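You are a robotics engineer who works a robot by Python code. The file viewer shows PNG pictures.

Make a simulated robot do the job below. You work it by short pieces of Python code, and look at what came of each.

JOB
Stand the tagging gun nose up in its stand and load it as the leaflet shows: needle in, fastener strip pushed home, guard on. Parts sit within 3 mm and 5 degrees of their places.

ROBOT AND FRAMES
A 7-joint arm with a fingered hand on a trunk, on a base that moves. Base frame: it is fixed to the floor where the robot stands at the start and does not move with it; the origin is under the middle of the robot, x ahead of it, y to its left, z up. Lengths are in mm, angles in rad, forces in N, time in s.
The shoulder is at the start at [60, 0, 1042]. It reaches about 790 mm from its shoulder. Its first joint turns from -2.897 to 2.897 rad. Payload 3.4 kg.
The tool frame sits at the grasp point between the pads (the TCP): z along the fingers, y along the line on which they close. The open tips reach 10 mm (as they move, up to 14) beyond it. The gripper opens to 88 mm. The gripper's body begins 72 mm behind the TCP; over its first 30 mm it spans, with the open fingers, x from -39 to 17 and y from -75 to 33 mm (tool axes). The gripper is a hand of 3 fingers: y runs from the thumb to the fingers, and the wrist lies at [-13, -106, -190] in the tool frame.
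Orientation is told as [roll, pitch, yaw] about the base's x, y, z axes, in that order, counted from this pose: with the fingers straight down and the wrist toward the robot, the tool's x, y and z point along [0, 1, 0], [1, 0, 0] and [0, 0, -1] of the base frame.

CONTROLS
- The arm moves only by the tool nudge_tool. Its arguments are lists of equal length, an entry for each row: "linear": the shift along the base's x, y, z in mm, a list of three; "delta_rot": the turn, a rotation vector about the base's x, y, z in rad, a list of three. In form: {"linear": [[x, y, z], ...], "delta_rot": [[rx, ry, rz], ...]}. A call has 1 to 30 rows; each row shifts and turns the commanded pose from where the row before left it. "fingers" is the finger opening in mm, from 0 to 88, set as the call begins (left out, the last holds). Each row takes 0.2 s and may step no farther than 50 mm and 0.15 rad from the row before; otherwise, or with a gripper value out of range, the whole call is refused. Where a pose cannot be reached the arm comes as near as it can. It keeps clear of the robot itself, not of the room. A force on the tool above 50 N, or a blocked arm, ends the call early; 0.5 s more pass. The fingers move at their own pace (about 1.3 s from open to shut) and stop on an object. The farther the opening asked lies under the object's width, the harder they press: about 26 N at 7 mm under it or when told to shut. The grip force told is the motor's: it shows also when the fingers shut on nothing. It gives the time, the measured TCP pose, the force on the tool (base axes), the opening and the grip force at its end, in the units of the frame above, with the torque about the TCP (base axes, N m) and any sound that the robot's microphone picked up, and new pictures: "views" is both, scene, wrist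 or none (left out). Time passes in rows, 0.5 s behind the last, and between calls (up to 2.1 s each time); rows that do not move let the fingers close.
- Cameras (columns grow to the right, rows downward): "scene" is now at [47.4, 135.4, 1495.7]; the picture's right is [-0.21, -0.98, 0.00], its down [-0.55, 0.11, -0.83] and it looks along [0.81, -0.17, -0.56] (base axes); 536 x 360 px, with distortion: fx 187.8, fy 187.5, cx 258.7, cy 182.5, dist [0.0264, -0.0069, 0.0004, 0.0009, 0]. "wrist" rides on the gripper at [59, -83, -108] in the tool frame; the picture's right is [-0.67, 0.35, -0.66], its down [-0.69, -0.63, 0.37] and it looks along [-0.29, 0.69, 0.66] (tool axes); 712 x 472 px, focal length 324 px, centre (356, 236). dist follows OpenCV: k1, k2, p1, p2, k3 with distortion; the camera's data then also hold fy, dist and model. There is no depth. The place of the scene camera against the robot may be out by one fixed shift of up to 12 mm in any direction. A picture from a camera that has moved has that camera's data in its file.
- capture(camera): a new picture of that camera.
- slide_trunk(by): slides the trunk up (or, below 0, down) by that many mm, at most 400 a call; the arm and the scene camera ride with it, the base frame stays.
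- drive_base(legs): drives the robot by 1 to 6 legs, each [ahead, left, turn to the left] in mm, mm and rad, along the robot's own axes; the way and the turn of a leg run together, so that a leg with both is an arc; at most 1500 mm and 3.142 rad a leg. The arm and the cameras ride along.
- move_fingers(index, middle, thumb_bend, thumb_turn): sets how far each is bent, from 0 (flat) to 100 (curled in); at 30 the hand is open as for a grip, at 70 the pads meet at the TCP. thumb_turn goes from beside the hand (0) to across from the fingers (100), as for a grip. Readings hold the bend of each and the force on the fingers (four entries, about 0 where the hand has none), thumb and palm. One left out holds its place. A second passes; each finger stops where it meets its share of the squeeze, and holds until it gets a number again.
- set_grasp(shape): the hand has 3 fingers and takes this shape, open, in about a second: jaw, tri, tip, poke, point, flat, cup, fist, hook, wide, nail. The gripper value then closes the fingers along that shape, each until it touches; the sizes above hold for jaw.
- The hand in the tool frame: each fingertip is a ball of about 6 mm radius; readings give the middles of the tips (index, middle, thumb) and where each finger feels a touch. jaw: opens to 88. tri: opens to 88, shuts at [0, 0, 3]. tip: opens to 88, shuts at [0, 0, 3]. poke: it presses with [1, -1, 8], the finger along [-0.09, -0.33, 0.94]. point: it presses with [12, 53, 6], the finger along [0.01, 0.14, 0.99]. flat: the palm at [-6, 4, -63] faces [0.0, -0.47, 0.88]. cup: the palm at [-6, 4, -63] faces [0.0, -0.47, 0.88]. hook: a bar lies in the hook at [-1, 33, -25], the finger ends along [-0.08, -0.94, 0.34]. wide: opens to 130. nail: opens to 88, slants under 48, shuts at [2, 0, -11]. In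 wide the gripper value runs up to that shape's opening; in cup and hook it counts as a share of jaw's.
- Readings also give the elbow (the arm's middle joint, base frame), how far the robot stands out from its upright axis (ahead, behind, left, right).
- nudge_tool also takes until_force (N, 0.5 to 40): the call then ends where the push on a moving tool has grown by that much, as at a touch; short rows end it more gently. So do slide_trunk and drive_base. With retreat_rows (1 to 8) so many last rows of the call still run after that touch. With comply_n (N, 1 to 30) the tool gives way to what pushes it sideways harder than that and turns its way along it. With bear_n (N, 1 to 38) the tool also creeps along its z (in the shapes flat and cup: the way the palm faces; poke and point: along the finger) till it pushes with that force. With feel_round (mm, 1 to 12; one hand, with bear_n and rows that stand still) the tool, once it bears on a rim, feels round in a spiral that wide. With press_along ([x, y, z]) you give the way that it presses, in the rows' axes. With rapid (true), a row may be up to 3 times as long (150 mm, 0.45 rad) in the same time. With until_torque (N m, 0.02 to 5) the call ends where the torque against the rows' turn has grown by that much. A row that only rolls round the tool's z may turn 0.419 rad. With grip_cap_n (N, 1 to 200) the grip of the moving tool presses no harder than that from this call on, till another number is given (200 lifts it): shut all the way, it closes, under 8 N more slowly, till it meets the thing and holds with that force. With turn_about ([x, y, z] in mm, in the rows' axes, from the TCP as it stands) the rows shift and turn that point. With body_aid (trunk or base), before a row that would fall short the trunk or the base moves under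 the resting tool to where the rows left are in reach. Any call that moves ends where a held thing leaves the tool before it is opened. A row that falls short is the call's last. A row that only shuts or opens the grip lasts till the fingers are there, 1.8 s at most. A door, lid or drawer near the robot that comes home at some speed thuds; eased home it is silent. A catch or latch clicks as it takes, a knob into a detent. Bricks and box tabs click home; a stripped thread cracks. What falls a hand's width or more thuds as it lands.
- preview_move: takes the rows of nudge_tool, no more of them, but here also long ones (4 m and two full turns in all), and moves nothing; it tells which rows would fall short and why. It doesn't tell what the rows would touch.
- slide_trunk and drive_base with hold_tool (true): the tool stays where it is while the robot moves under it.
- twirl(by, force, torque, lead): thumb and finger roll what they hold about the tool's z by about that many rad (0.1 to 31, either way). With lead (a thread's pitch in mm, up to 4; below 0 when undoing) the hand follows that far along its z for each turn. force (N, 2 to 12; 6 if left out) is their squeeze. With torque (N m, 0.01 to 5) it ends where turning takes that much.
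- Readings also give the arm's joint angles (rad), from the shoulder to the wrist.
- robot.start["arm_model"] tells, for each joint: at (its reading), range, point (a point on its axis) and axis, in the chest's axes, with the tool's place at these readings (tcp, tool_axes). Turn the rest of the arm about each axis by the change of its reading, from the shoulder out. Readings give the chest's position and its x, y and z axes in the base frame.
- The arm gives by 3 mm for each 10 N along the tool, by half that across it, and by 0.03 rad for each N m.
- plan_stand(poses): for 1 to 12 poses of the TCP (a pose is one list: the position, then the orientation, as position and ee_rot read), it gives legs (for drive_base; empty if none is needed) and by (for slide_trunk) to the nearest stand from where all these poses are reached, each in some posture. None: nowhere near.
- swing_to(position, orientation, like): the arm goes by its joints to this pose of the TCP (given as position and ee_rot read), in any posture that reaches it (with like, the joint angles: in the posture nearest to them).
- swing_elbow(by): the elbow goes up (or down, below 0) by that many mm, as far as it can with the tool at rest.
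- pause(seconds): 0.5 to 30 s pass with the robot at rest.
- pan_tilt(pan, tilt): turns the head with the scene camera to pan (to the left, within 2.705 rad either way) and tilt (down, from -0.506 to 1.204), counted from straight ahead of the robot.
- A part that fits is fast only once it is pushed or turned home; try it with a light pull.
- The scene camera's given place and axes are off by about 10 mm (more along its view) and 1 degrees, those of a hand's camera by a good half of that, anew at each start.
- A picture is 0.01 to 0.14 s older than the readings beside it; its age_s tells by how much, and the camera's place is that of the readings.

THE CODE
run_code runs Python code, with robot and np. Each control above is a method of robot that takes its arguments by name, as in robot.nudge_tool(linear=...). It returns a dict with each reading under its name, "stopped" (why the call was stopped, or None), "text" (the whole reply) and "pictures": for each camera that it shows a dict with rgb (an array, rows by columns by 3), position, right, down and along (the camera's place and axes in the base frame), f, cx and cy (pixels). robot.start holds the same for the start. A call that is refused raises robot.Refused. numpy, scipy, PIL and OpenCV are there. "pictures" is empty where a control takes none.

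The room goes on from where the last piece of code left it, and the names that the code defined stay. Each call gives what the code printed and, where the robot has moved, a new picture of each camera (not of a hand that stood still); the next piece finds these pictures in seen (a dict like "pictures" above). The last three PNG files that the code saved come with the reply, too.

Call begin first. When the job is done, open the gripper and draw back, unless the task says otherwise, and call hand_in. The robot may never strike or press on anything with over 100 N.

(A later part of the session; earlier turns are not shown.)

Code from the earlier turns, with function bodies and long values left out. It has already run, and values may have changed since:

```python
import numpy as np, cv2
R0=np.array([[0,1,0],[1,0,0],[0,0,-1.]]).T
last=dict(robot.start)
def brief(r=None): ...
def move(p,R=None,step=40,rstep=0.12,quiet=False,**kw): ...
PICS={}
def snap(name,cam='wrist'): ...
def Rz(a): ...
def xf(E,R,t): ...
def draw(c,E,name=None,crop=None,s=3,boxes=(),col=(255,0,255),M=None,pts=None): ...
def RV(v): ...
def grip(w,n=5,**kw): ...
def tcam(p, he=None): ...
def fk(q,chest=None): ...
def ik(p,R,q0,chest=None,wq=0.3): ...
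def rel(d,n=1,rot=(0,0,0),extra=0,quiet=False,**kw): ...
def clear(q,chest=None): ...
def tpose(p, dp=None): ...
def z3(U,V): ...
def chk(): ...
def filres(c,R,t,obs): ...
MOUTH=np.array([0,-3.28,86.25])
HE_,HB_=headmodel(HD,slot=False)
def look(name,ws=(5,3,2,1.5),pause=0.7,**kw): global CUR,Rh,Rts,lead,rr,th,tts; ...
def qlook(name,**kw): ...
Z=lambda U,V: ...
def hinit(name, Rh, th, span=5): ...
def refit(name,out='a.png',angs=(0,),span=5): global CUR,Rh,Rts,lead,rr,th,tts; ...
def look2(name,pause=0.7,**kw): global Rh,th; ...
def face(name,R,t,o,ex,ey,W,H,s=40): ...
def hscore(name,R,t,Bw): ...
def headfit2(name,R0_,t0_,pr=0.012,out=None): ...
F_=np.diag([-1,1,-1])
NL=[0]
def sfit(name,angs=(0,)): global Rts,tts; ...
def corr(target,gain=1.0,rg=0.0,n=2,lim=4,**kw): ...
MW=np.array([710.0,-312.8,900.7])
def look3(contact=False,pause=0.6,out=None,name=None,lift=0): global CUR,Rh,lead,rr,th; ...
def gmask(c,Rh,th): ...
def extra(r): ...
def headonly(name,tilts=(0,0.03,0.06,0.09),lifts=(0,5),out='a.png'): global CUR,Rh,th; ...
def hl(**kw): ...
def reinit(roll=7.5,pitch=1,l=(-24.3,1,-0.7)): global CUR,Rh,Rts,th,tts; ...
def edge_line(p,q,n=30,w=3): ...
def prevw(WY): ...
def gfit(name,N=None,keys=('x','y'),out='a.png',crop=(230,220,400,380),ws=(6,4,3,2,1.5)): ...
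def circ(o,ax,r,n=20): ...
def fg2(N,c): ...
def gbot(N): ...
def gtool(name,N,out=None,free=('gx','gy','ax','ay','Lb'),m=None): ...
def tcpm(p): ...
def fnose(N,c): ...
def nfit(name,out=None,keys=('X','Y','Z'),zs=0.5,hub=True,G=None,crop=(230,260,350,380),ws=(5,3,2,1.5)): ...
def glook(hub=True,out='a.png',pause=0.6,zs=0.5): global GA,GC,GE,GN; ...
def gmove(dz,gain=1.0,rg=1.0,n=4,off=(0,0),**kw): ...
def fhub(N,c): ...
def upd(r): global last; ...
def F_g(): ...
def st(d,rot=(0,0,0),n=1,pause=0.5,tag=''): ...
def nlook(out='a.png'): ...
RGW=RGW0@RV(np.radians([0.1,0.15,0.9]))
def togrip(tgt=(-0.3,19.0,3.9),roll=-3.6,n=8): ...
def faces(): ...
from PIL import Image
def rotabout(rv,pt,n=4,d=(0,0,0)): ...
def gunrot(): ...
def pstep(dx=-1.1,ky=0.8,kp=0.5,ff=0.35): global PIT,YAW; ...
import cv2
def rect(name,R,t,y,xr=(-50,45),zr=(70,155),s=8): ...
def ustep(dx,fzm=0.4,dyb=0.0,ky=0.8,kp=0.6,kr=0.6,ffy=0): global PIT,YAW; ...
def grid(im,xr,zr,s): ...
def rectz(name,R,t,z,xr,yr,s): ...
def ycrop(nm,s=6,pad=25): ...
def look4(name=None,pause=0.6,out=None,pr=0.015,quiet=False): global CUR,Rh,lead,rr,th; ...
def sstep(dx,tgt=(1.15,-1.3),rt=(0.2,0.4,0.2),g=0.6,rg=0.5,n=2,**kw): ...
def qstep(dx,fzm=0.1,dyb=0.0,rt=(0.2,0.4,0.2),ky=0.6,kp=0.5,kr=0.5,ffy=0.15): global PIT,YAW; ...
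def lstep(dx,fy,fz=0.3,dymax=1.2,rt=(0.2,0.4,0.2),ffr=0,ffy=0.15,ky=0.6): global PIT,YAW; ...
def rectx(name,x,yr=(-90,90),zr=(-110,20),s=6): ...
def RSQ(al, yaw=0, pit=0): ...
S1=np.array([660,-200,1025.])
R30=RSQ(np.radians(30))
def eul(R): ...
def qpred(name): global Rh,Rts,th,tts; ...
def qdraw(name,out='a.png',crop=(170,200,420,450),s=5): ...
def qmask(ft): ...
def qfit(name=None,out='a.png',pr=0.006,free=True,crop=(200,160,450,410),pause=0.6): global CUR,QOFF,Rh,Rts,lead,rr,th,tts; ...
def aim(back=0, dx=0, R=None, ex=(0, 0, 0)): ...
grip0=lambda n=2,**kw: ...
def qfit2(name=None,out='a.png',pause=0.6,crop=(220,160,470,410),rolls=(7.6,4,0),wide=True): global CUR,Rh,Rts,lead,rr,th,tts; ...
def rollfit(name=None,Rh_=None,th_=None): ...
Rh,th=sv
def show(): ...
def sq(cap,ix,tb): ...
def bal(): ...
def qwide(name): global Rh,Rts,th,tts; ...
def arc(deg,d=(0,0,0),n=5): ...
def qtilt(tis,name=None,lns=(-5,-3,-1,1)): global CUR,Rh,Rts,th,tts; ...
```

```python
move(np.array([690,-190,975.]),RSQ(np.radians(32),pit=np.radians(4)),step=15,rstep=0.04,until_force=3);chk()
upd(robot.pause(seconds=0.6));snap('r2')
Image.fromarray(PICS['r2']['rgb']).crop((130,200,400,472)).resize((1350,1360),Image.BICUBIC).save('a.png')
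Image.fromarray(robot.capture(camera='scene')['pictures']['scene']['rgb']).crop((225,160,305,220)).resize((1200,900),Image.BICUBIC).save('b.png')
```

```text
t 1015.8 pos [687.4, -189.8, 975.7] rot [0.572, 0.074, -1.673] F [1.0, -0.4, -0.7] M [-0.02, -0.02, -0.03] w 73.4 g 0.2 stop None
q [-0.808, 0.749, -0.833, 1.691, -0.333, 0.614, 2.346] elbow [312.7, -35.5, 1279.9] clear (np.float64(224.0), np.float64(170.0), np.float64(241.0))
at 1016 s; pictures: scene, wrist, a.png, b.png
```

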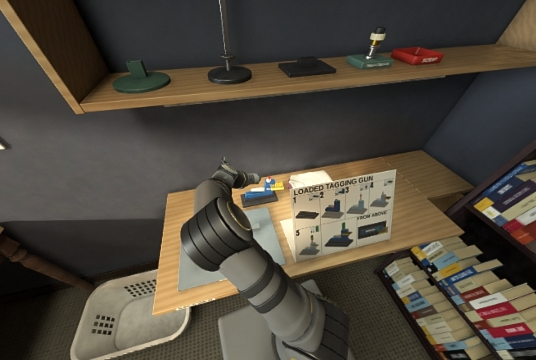

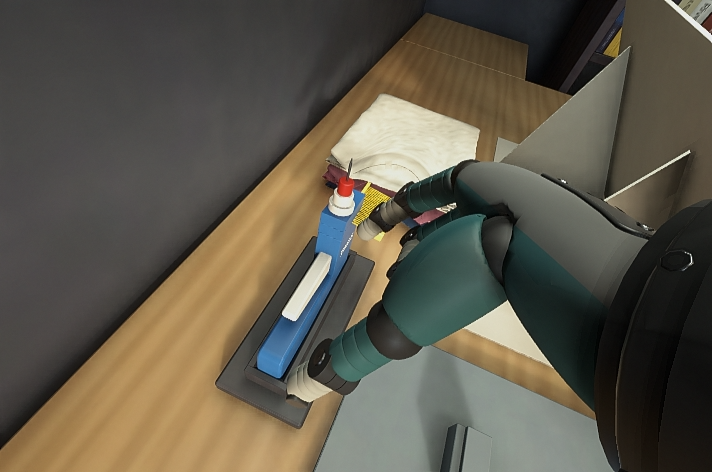

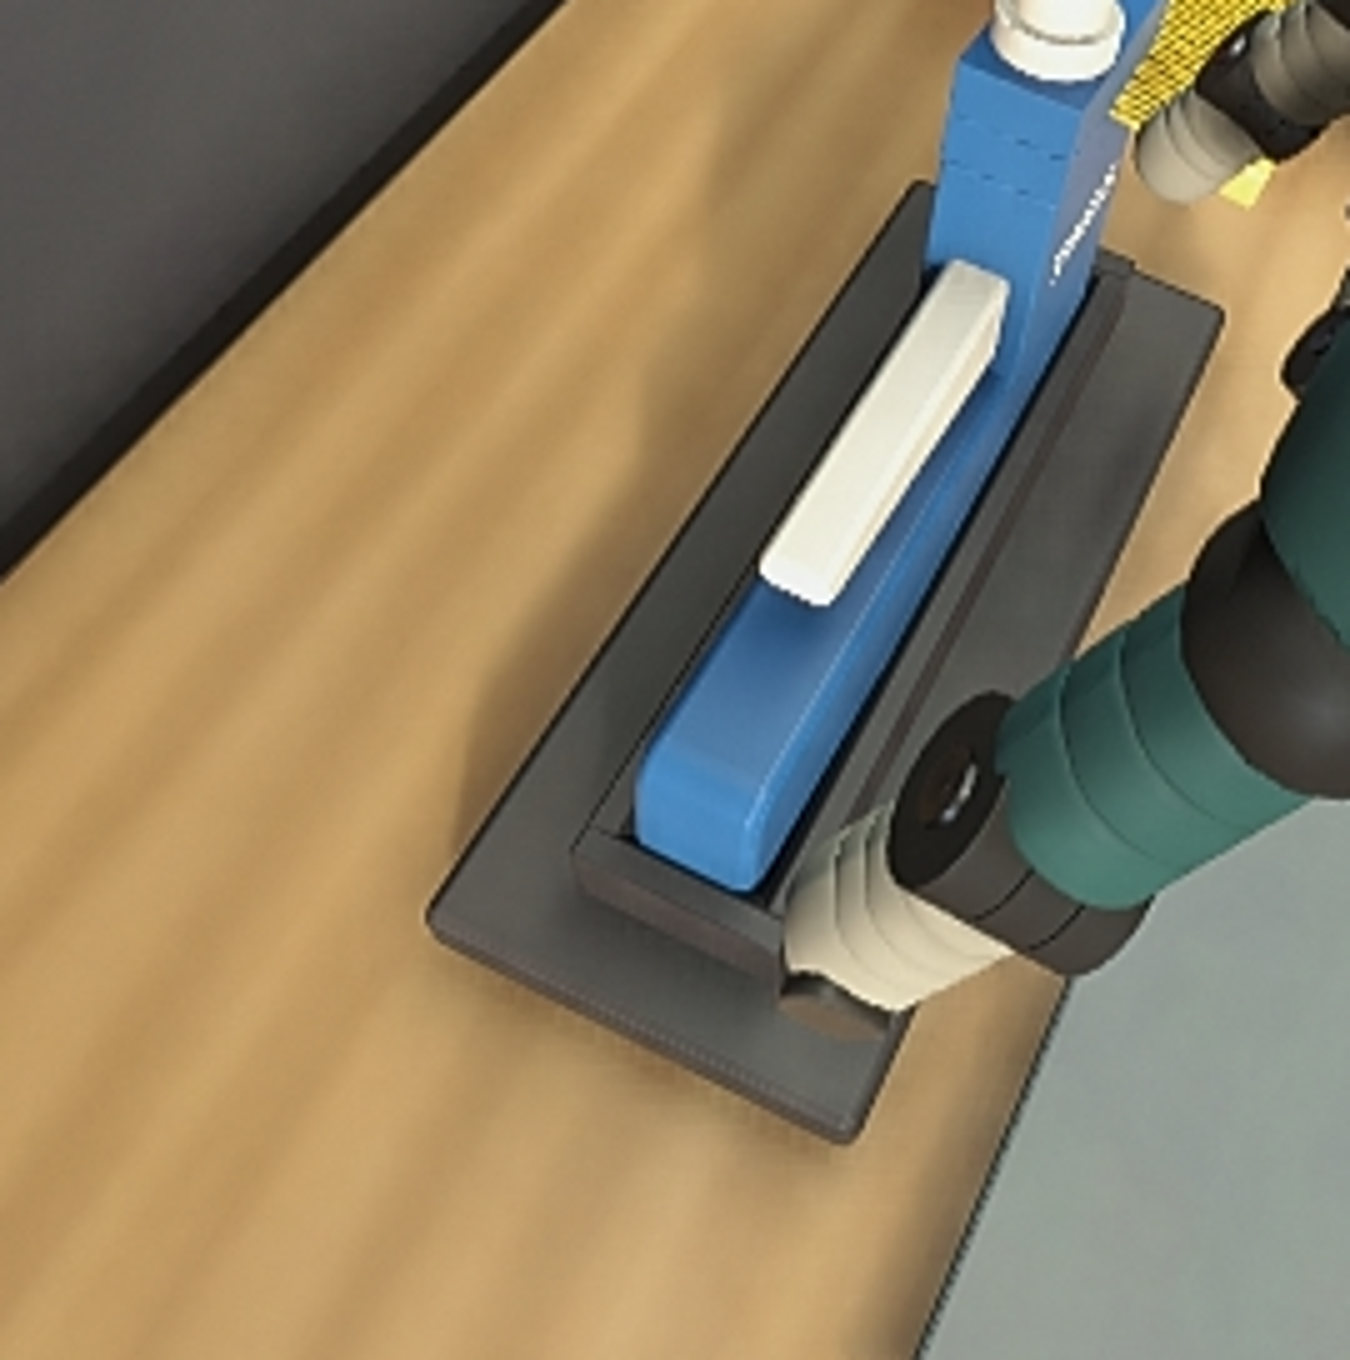

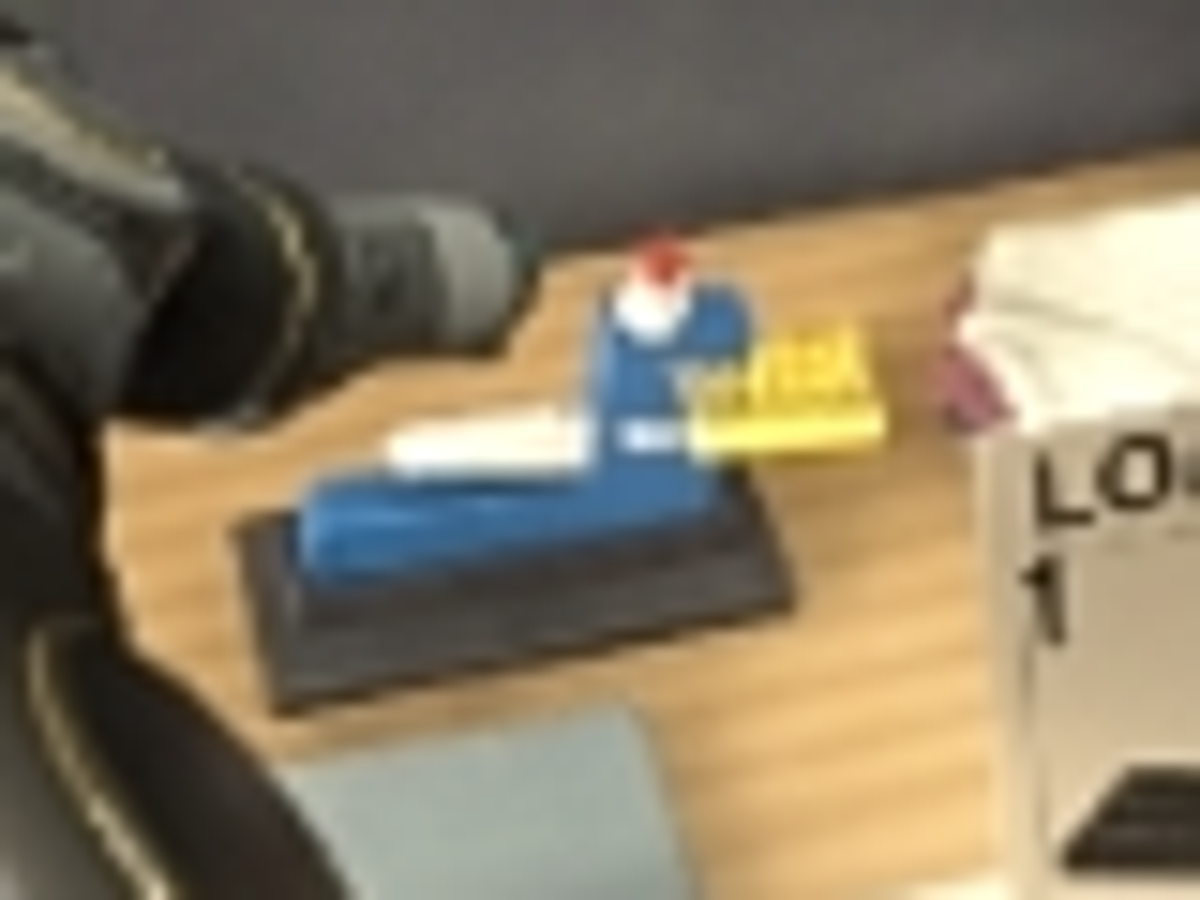

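```python
Rts=F_.T.copy();tts=np.array([15.,0,3])
headonly('z105',tilts=(0,),lifts=(0,),out=None)
xr=(-160,20);zr=(-15,75);s=7
im=rect('z105',Rh,th,-10.5,xr=xr,zr=zr,s=s).copy()
for x in range(-160,20,10): cv2.line(im,((x-xr[0])*s,0),((x-xr[0])*s,im.shape[0]),(255,0,255) if x%50 else (255,255,0),1)
for z in range(-10,75,10): cv2.line(im,(0,(zr[1]-z)*s),(im.shape[1],(zr[1]-z)*s),(255,0,255) if z else (255,255,0),1)
Image.fromarray(im).save('a.png')
```

```text
z105 sc 116 gun rot [ 0.12 -0.01  0.29] mouth shift [-1.04  0.34  0.13] heel shift [-1.02 -0.17  0.1 ] F [0.02, -0.04, -0.07]
at 1016 s; pictures: a.png
```

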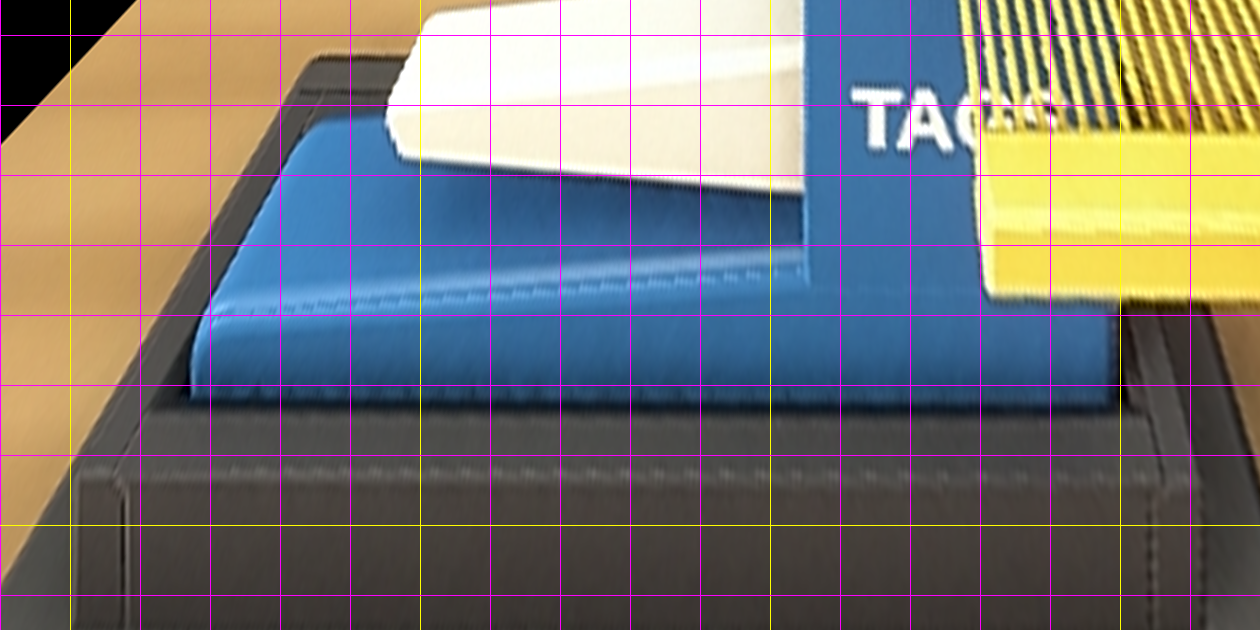

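```python
move(S1,R30,step=15,rstep=0.04);chk()
upd(robot.set_grasp(shape='tri'));grip(40,6,grip_cap_n=7)
qa=np.array(last['joint angles']);S2=np.array([660,-245,1022.]);RS2=Rz(-0.1)@R0
qb,e=ik(S2,RS2,np.array([-0.278,0.407,-0.609,1.77,-2.429,-0.463,2.471]));print(qb,e)
mn=999;zm=9999
for s in np.linspace(0,1,9):
    q=qa+s*(qb-qa);t,R,pts=fk(q,None);mn=min(mn,min(clear(q)));zm=min(zm,t[2])
print(mn,zm)
if mn>100 and zm>1010:
    upd(robot.swing_to(position=list(map(float,S2)),orientation=eul(RS2),like=list(map(float,qb))));brief();chk()
PH=MW+RGW@[-119.5,3.3,41-86.25];print(PH)
prevw([((722,-193,960),-0.102),(PH+[0,0,30],-0.102),(PH+[0,0,-13],-0.102)])
```

```text
t 1017.9 pos [660.7, -200.6, 1024.6] rot [0.532, -0.002, -1.671] F [0.1, 0.3, -0.6] M [0.01, 0.03, 0.02] w 73.4 g 0.0 stop None
q [-0.906, 0.595, -0.911, 1.765, -0.456, 0.733, 2.314] elbow [284.0, -44.7, 1308.7] clear (np.float64(238.0), np.float64(147.0), np.float64(237.0))
[-0.3   0.39 -0.63  1.77 -2.45 -0.47  2.5 ] 5.789361099500594e-05
119.0 1021.9999751822872
t 1023.8 pos [660.0, -244.8, 1021.5] rot [0.0, -0.004, -0.099] F [0.9, -0.1, 0.2] M [-0.01, 0.02, -0.01] w 40.2 g 0.1 stop None
q [-0.342, 0.41, -0.674, 1.772, -2.403, -0.48, 2.466] elbow [288.7, -135.9, 1334.5] clear (np.float64(157.0), np.float64(120.0), np.float64(142.0))
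[ 726.05 -194.25  855.67]
t [ 722. -193.  960.] q [-0.35  0.7  -0.59  1.55 -2.32 -0.42  2.58] err 0.0 elbow [ 347. -110. 1286.] wrist [ 615. -195. 1150.] leaflet clearance (np.float64(155.0), np.float64(155.0), np.float64(201.0))
t [ 726. -194.  886.] q [-0.19  0.83 -0.37  1.53 -2.22 -0.25  2.42] err 0.0 elbow [ 375. -128. 1258.] wrist [ 619. -196. 1075.] leaflet clearance (np.float64(123.0), np.float64(132.0), np.float64(213.0))
t [ 726. -194.  843.] q [-0.08  0.92 -0.22  1.51 -2.19 -0.14  2.33] err 0.0 elbow [ 389. -146. 1238.] wrist [ 619. -196. 1032.] leaflet clearance (np.float64(111.0), np.float64(134.0), np.float64(227.0))
every row is in reach
fingertips at the last pose, as now bent (base frame): [[753.0, -190.0, 839.0], [751.0, -204.0, 840.0], [699.0, -192.0, 840.0]]
at 1024 s; pictures: scene, wrist
```

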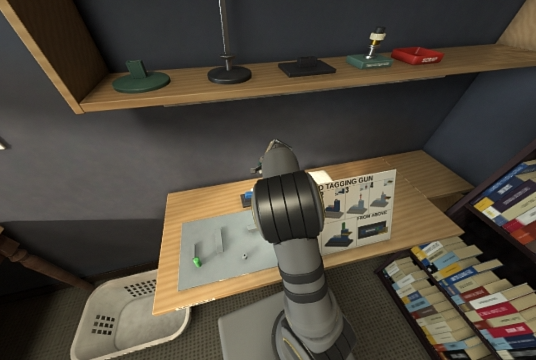

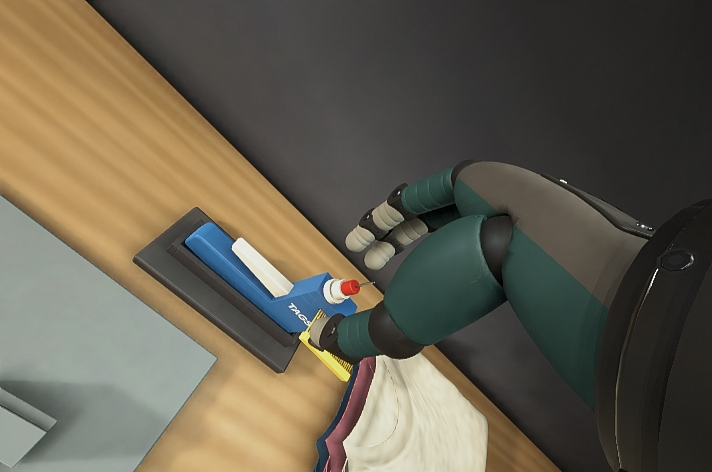

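```python
RG=Rz(-0.102)@R0
move((715,-195,1015),RG,step=20,quiet=True);move(PH+[0,0,70],RG,step=20,quiet=True,until_force=3)
move(PH+[0,0,24],RG,step=10,until_force=2);chk()
HL_=np.array([[[-128,-10.5,31],[-47,-10.5,37.5]],[[-128,10.5,31],[-47,10.5,37.5]],[[-132.5,-10.5,3],[-132.5,-10.5,27]],[[-132.5,-10.5,0],[-60,-10.5,0]],[[-132.5,-10.5,27],[-132.5,10.5,27]]],float)
def hview(tilt=7.3,toe=-2.8,out='a.png',crop=(230,200,430,400),name=None,lean=-1):
    if name is None:
        NL[0]+=1;name='r%d'%NL[0];upd(robot.pause(seconds=0.6));snap(name)
    p=PICS[name];a1=(tpose(p)[0]+p['tp'])/2;R1=p['tR'];R_=R1.T@RGW;t_=R1.T@(MW+RGW@[-2,0.5,0]-a1)-R_@MOUTH;piv=np.array([-2,0,0.])
    R=R_@RV(np.radians([lean,tilt,0]));t=t_+R_@(piv+[toe,0,0])-R@piv
    draw(tcam(p),np.concatenate([xf(HL_,R,t),xf(HE_,R,t)]),out,crop,6,[],pts=np.array(p['read']['fingertips']));print(name,'TCP in gun',R.T@(-t),F_g(),last['finger forces'])
hview()
```

```text
t 1031.6 pos [725.5, -195.8, 882.5] rot [-0.001, 0.0, -0.101] F [0.4, -0.4, 0.3] M [0.0, 0.02, -0.01] w 40.2 g 0.0 stop None
q [-0.218, 0.855, -0.415, 1.524, -2.128, -0.265, 2.358] elbow [376.7, -124.7, 1249.8] clear (np.float64(123.0), np.float64(132.0), np.float64(215.0))
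r272 TCP in gun [-120.64   -2.7    52.9 ] [ 0.09 -0.09 -0.23] [0.1, 0.0, 0.0, 0.0, 0.1, 0.0]
at 1032 s; pictures: scene, wrist, a.png
```

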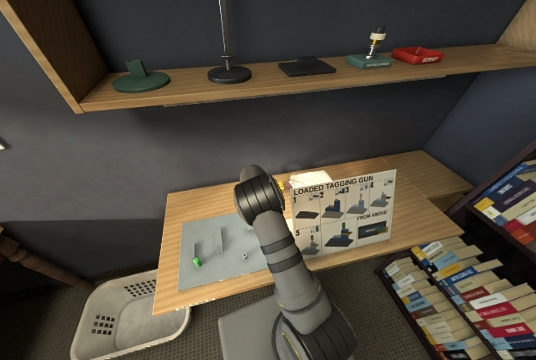

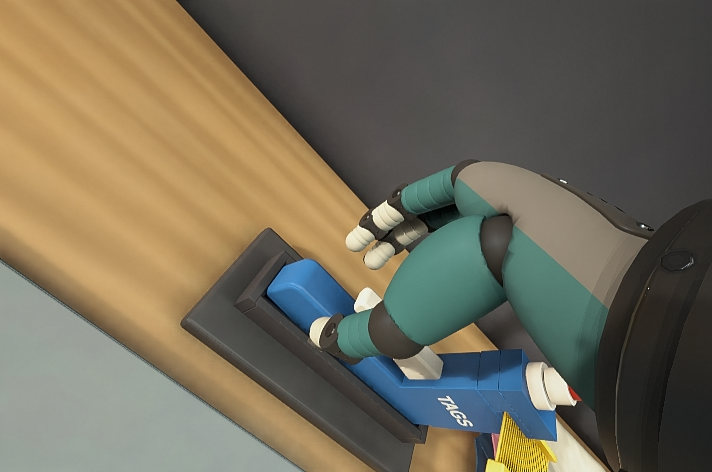

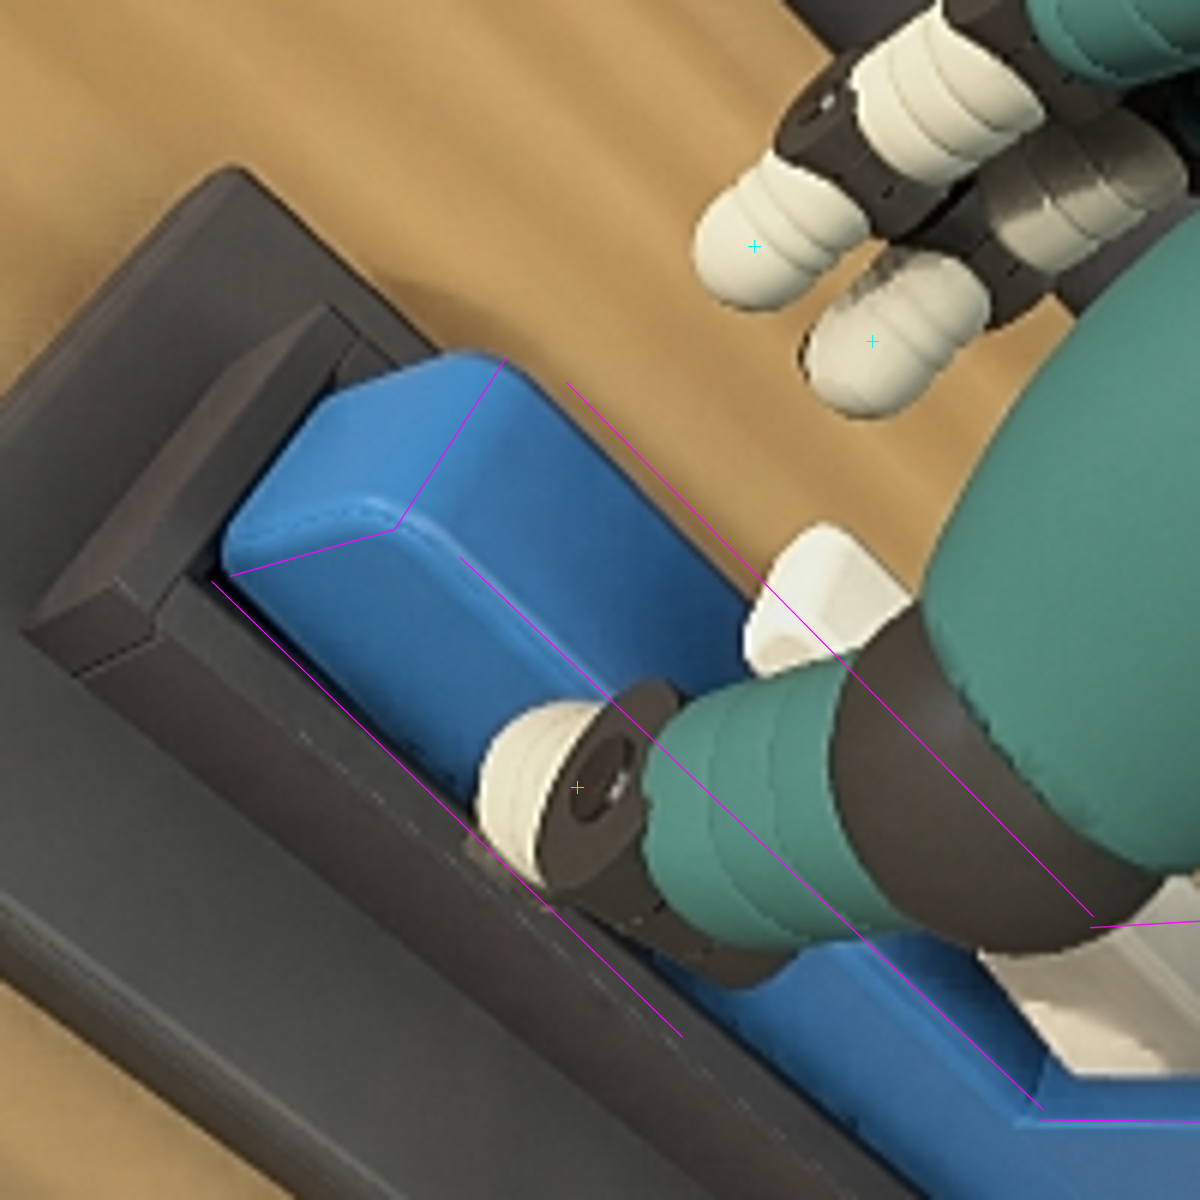

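```python
r=rel(RGW@[-3.5,1.8,0],n=2,quiet=True)
r=rel([0,0,-24.5],n=8,until_force=1.5);hview(out='b.png')
if not r['stopped']:
    grip(10,9,grip_cap_n=6);brief();hview();print(last.get('touch'))
```

```text
t 1035.0 pos [726.7, -194.0, 856.2] rot [-0.001, 0.0, -0.1] F [-0.4, 0.4, 0.6] M [-0.01, 0.04, 0.0] w 40.2 g 0.1 stop None
r273 TCP in gun [-119.48   -0.45   26.75] [0.11 0.14 0.28] [0.1, 0.1, 0.0, 0.0, 0.0, 0.0]
t 1038.2 pos [727.1, -194.5, 856.1] rot [-0.001, 0.0, -0.101] F [1.2, -1.2, 1.4] M [-0.01, -0.03, -0.02] w 17.6 g 5.8 stop None
r274 TCP in gun [-119.24    0.11   26.92] [0.96 2.24 0.59] [4.6, 2.6, 0.1, 0.0, 5.3, 0.1]
[[8.0, 10.1, 4.3], [-7.4, 9.8, 3.5], [0.1, -11.3, 2.5]]
at 1039 s; pictures: scene, wrist, b.png, a.png
```

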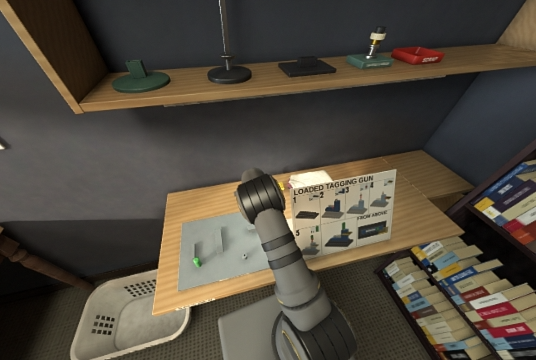

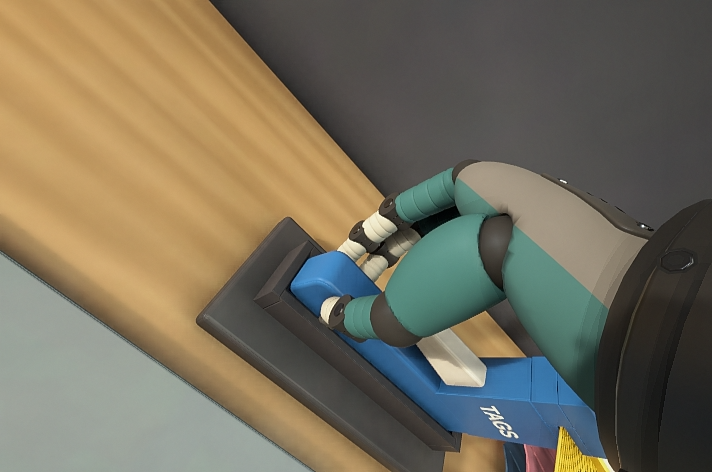

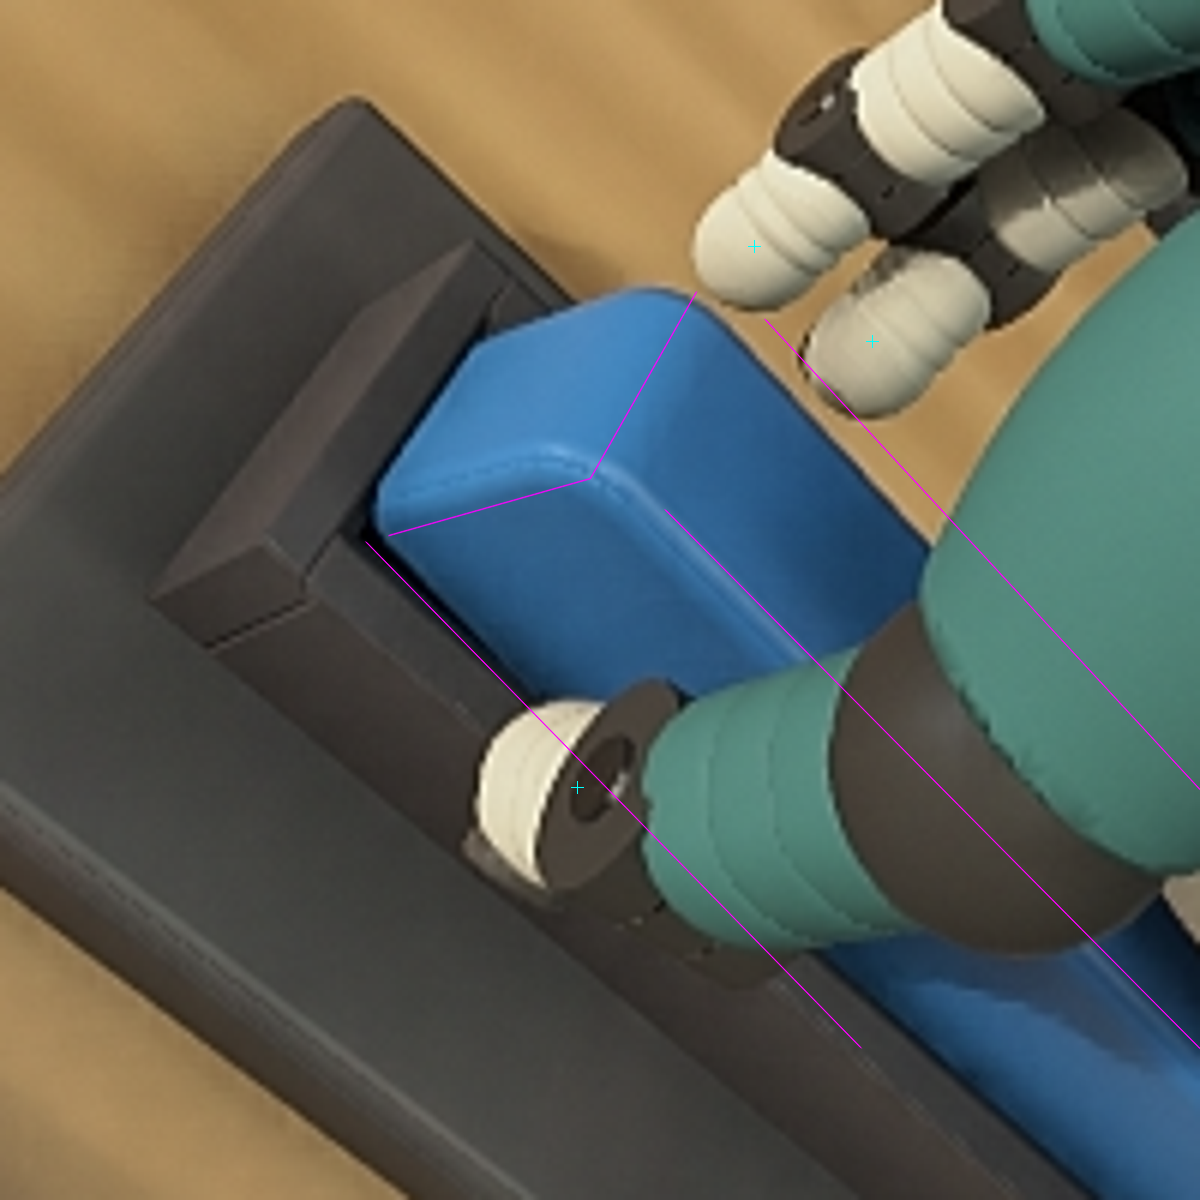

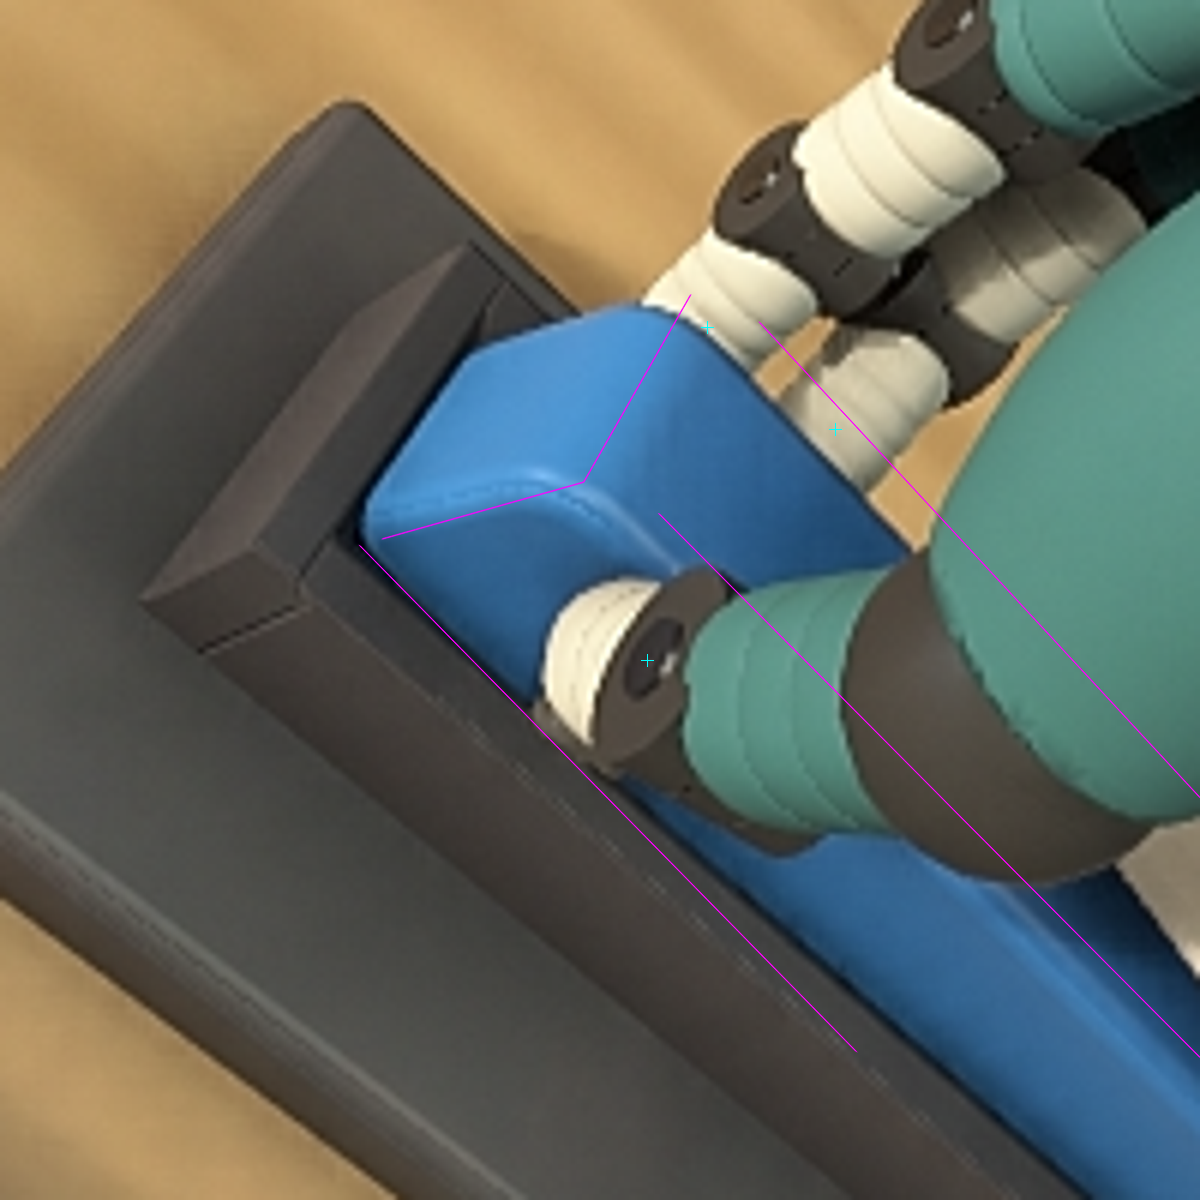

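```python
P00=np.array(last['position'])
st([0.8,1.6,0.8],n=2);st([1.5,np.clip(F_g()[1]*0.5,-1,1),0],n=2)
for i in range(8):
    F=F_g();st([np.clip(F[0]*0.4,-0.8,0.6)-0.2,np.clip(F[1]*0.4,-0.6,0.6),-2.0],rot=RGW[:,1]*np.radians(-0.7),n=3)
    if F_g()[2]>1.0: break
hview(tilt=1,toe=0,lean=0)
```

```text
pos [-1.47  2.57  0.37] F [-0.3  -0.39 -0.19] [3.7, 1.8, 0.0, 0.1, 5.7, 0.0]
 pos [-1.25  2.38 -0.03] F [-0.77  0.49 -0.08] [3.9, 1.8, 0.0, 0.1, 5.6, 0.0]
 pos [-0.58  1.75  0.08] F [ 0.91 -0.33  1.08] [3.8, 1.8, 0.0, 0.1, 5.8, 0.0]
r275 TCP in gun [-118.44    2.67   38.86] [ 0.61 -0.13  0.7 ] [3.8, 1.8, 0.0, 0.0, 5.9, 0.1]
at 1043 s; pictures: scene, wrist, a.png
```

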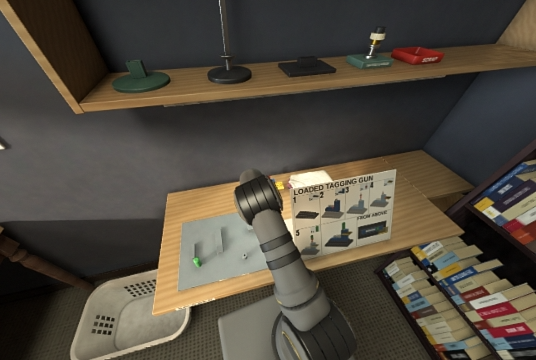

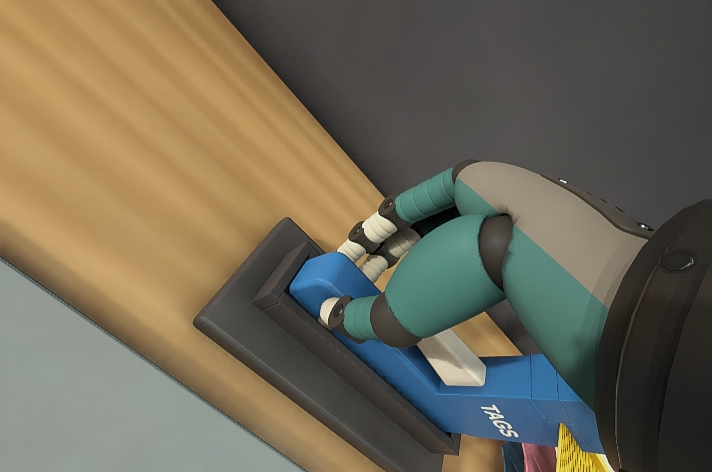

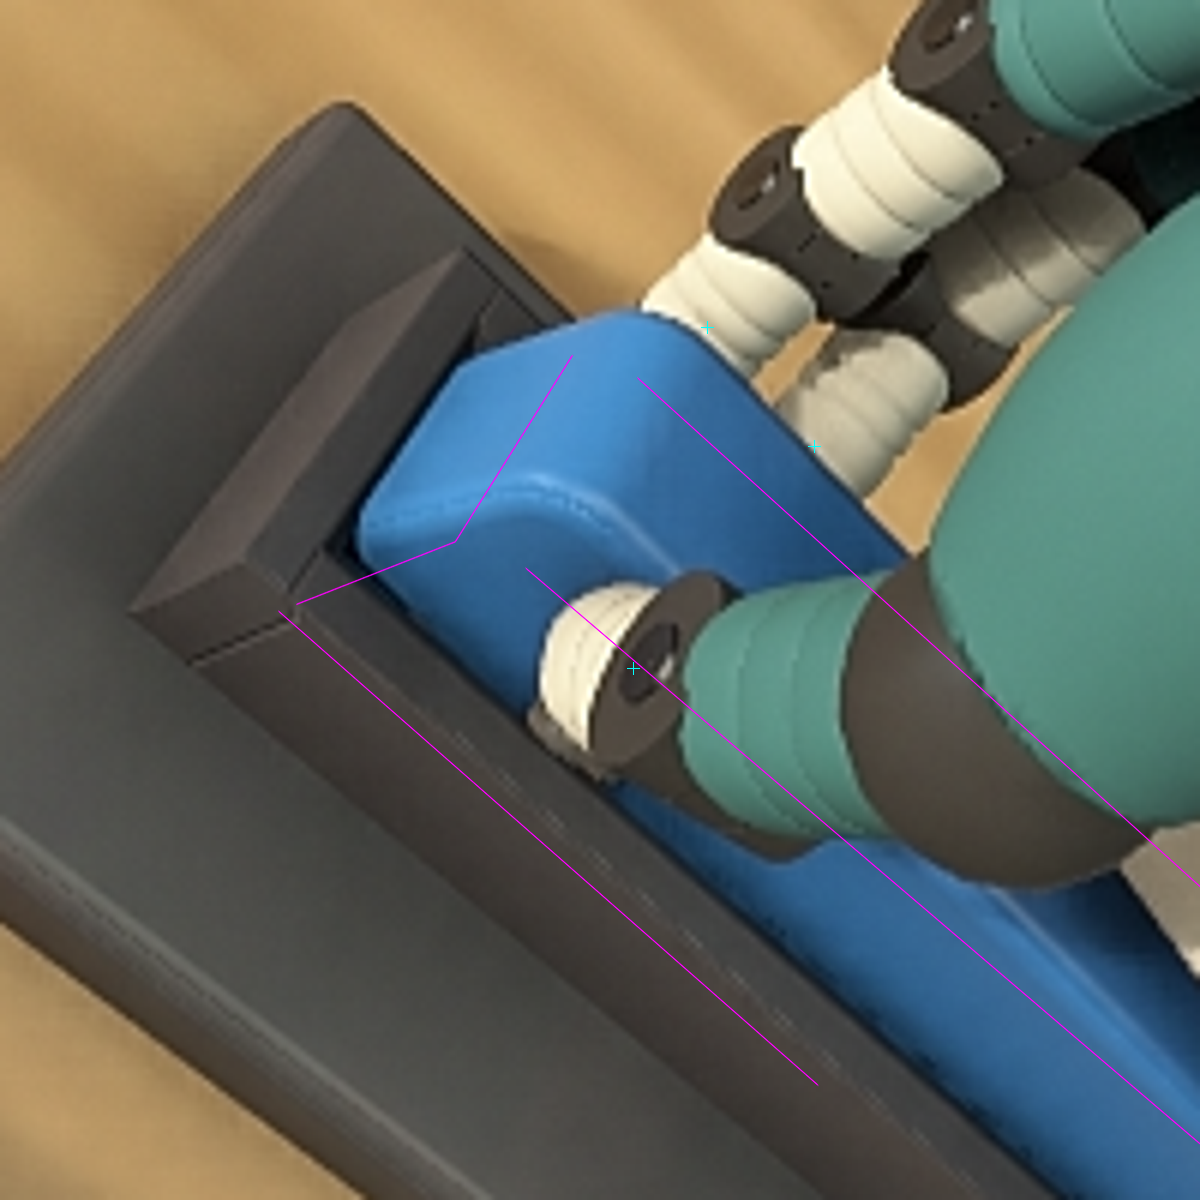

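```python
for i in range(4):
    st([1.3,0,0.3],n=2)
    if F_g()[0]<-1.2: break
for i in range(8):
    F=F_g();st([np.clip((F[0]+0.5)*0.4,-0.8,0.7),np.clip(F[1]*0.4,-0.6,0.6),-2.0],rot=RGW[:,1]*np.radians(-0.7),n=3)
    if F_g()[2]>1.6: break
hview(tilt=1,toe=0,lean=0)
```

```text
pos [ 0.05  2.41 -0.43] F [-0.74  0.14  0.33] [4.2, 1.7, 0.0, 0.1, 5.8, 0.0]
 pos [ 2.15  2.52 -0.92] F [-2.69  0.42  0.51] [4.3, 1.8, 0.0, 0.1, 5.7, 0.0]
 pos [ 0.89  3.08 -2.23] F [-1.16  0.26  0.05] [4.0, 1.9, 0.1, 0.1, 5.9, 0.1]
 pos [ 1.36  2.39 -5.22] F [-1.87  0.2   0.47] [3.6, 2.1, 0.0, 0.0, 5.7, 0.0]
 pos [ 1.16  2.45 -7.33] F [-1.47 -0.6   0.45] [3.4, 2.0, 0.0, 0.0, 6.1, 0.0]
 pos [ 0.34  1.64 -9.02] F [-2.14  1.07  0.32] [3.8, 2.7, 0.1, 0.0, 5.4, 0.0]
 pos [  0.16   2.4  -11.33] F [-0.49 -0.11  0.08] [3.5, 2.3, 0.0, 0.1, 5.8, 0.1]
 pos [  0.25   2.51 -11.43] F [-0.77 -0.14  2.55] [6.7, 2.1, 0.0, 0.0, 5.8, 0.1]
r276 TCP in gun [-117.71    2.67   27.36] [-0.2  -0.11  2.7 ] [6.6, 2.1, 0.1, 0.0, 5.8, 0.1]
at 1055 s; pictures: scene, wrist, a.png
```

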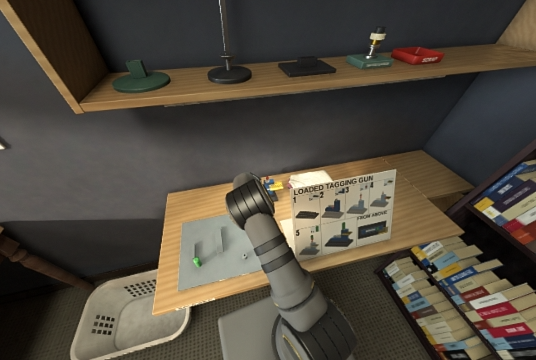

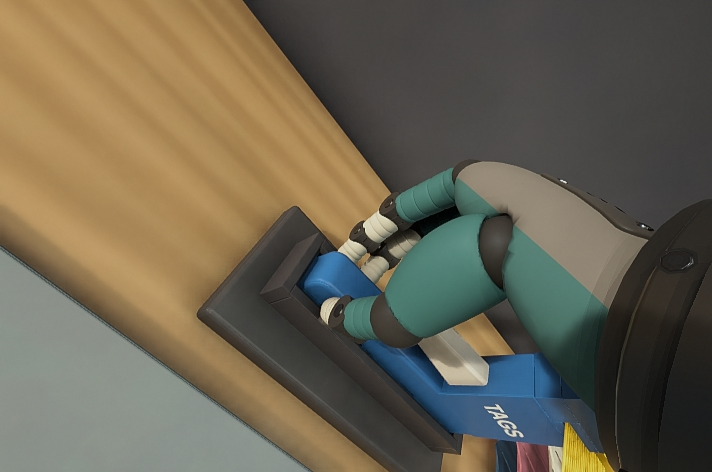

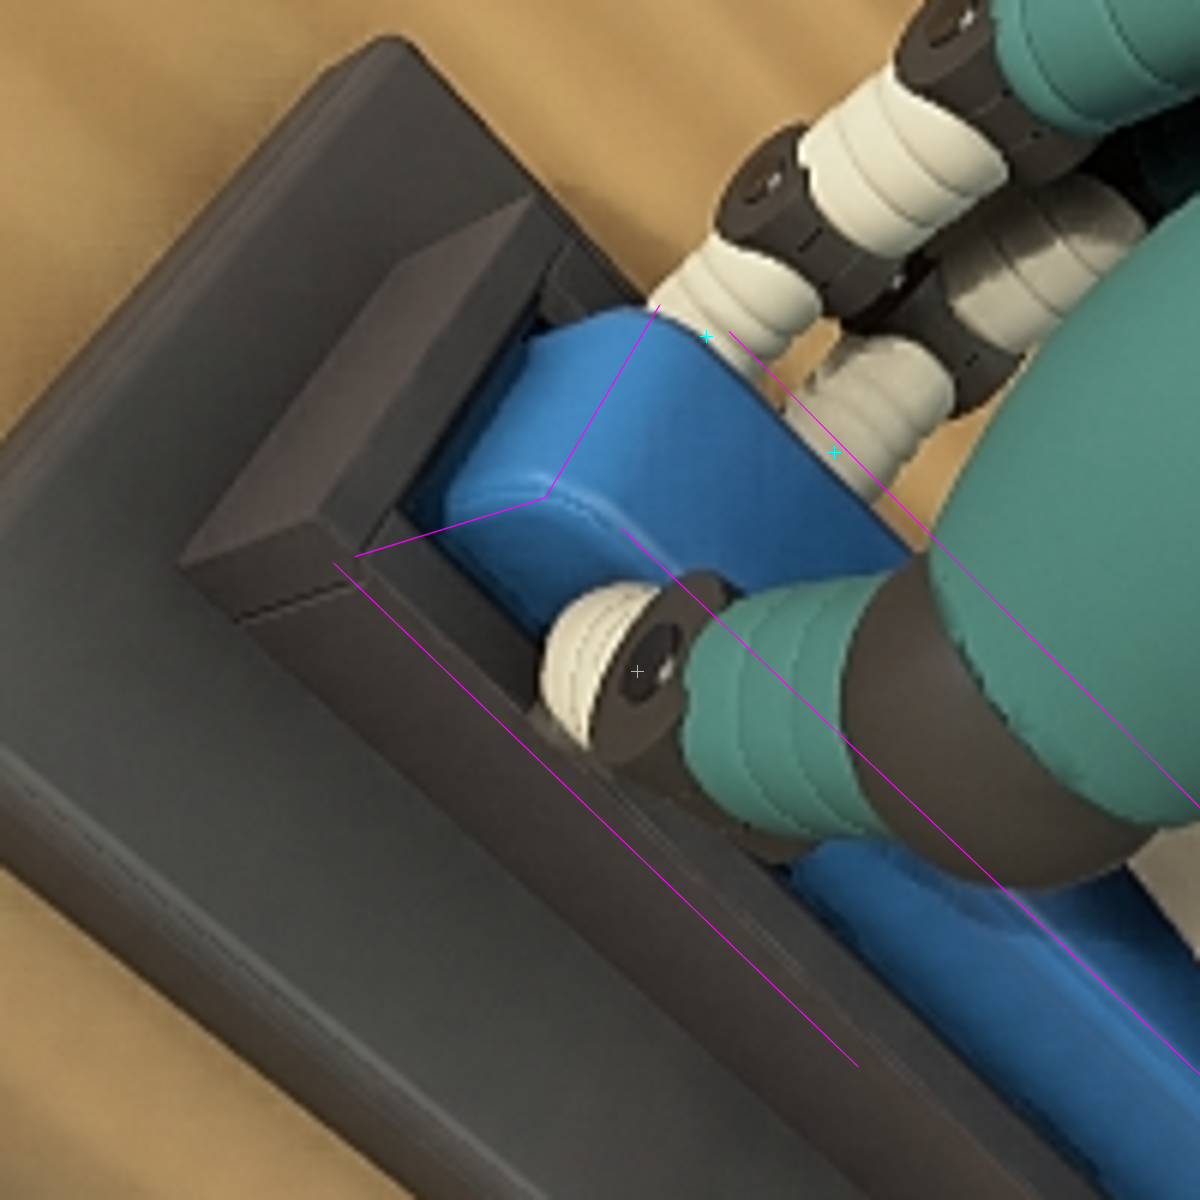

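```python
st([-0.5,0,1.2],n=2);grip(12,3,grip_cap_n=2);grip(36,6);brief()
rel([0,0,45],n=6,until_force=2);rel([0,0,110],n=5)
move((700,-325,1012),RG,step=20,quiet=True);chk()
move(np.array([692.4,-333.5,935]),RV(RGW[:,0]*0.03)@RG,step=10,until_force=2)
grip(56,5,grip_cap_n=7);reinit()
```

```text
pos [ -0.38   2.73 -12.73] F [0.04 0.35 2.42] [5.9, 1.8, 0.1, 0.0, 5.8, 0.1]
t 1059.7 pos [730.4, -193.0, 844.1] rot [-0.088, 0.003, -0.103] F [-0.2, -0.5, 0.4] M [-0.02, 0.03, -0.04] w 34.5 g 0.1 stop None
t 1062.2 pos [730.9, -195.3, 889.7] rot [-0.088, 0.003, -0.103] F [0.2, 0.2, 0.2] M [0.0, 0.03, 0.0] w 34.5 g 0.1 stop None
t 1063.8 pos [729.2, -193.7, 999.5] rot [-0.088, 0.003, -0.103] F [0.1, -0.7, 0.4] M [0.0, 0.04, -0.03] w 34.5 g 0.0 stop None
q [-0.134, 0.698, -0.737, 1.44, -2.122, -0.695, 2.248] elbow [345.7, -156.1, 1288.8] clear (np.float64(157.0), np.float64(145.0), np.float64(121.0))
t 1070.2 pos [693.6, -334.0, 934.8] rot [-0.004, -0.029, -0.103] F [0.1, 0.2, -0.5] M [-0.01, -0.01, -0.01] w 34.5 g 0.1 stop None
z277 sc 152 97 lead_t [48.41 16.36 36.24] rot [-6.58  1.35 -0.6 ] | gun rot [ 0.02 -0.    0.03] | L-M [-24.21   0.76  -1.15] rr [7.65 1.02 0.59] F [-0.2, -0.04, -0.13]
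at 1073 s; pictures: scene, wrist, a.png
```

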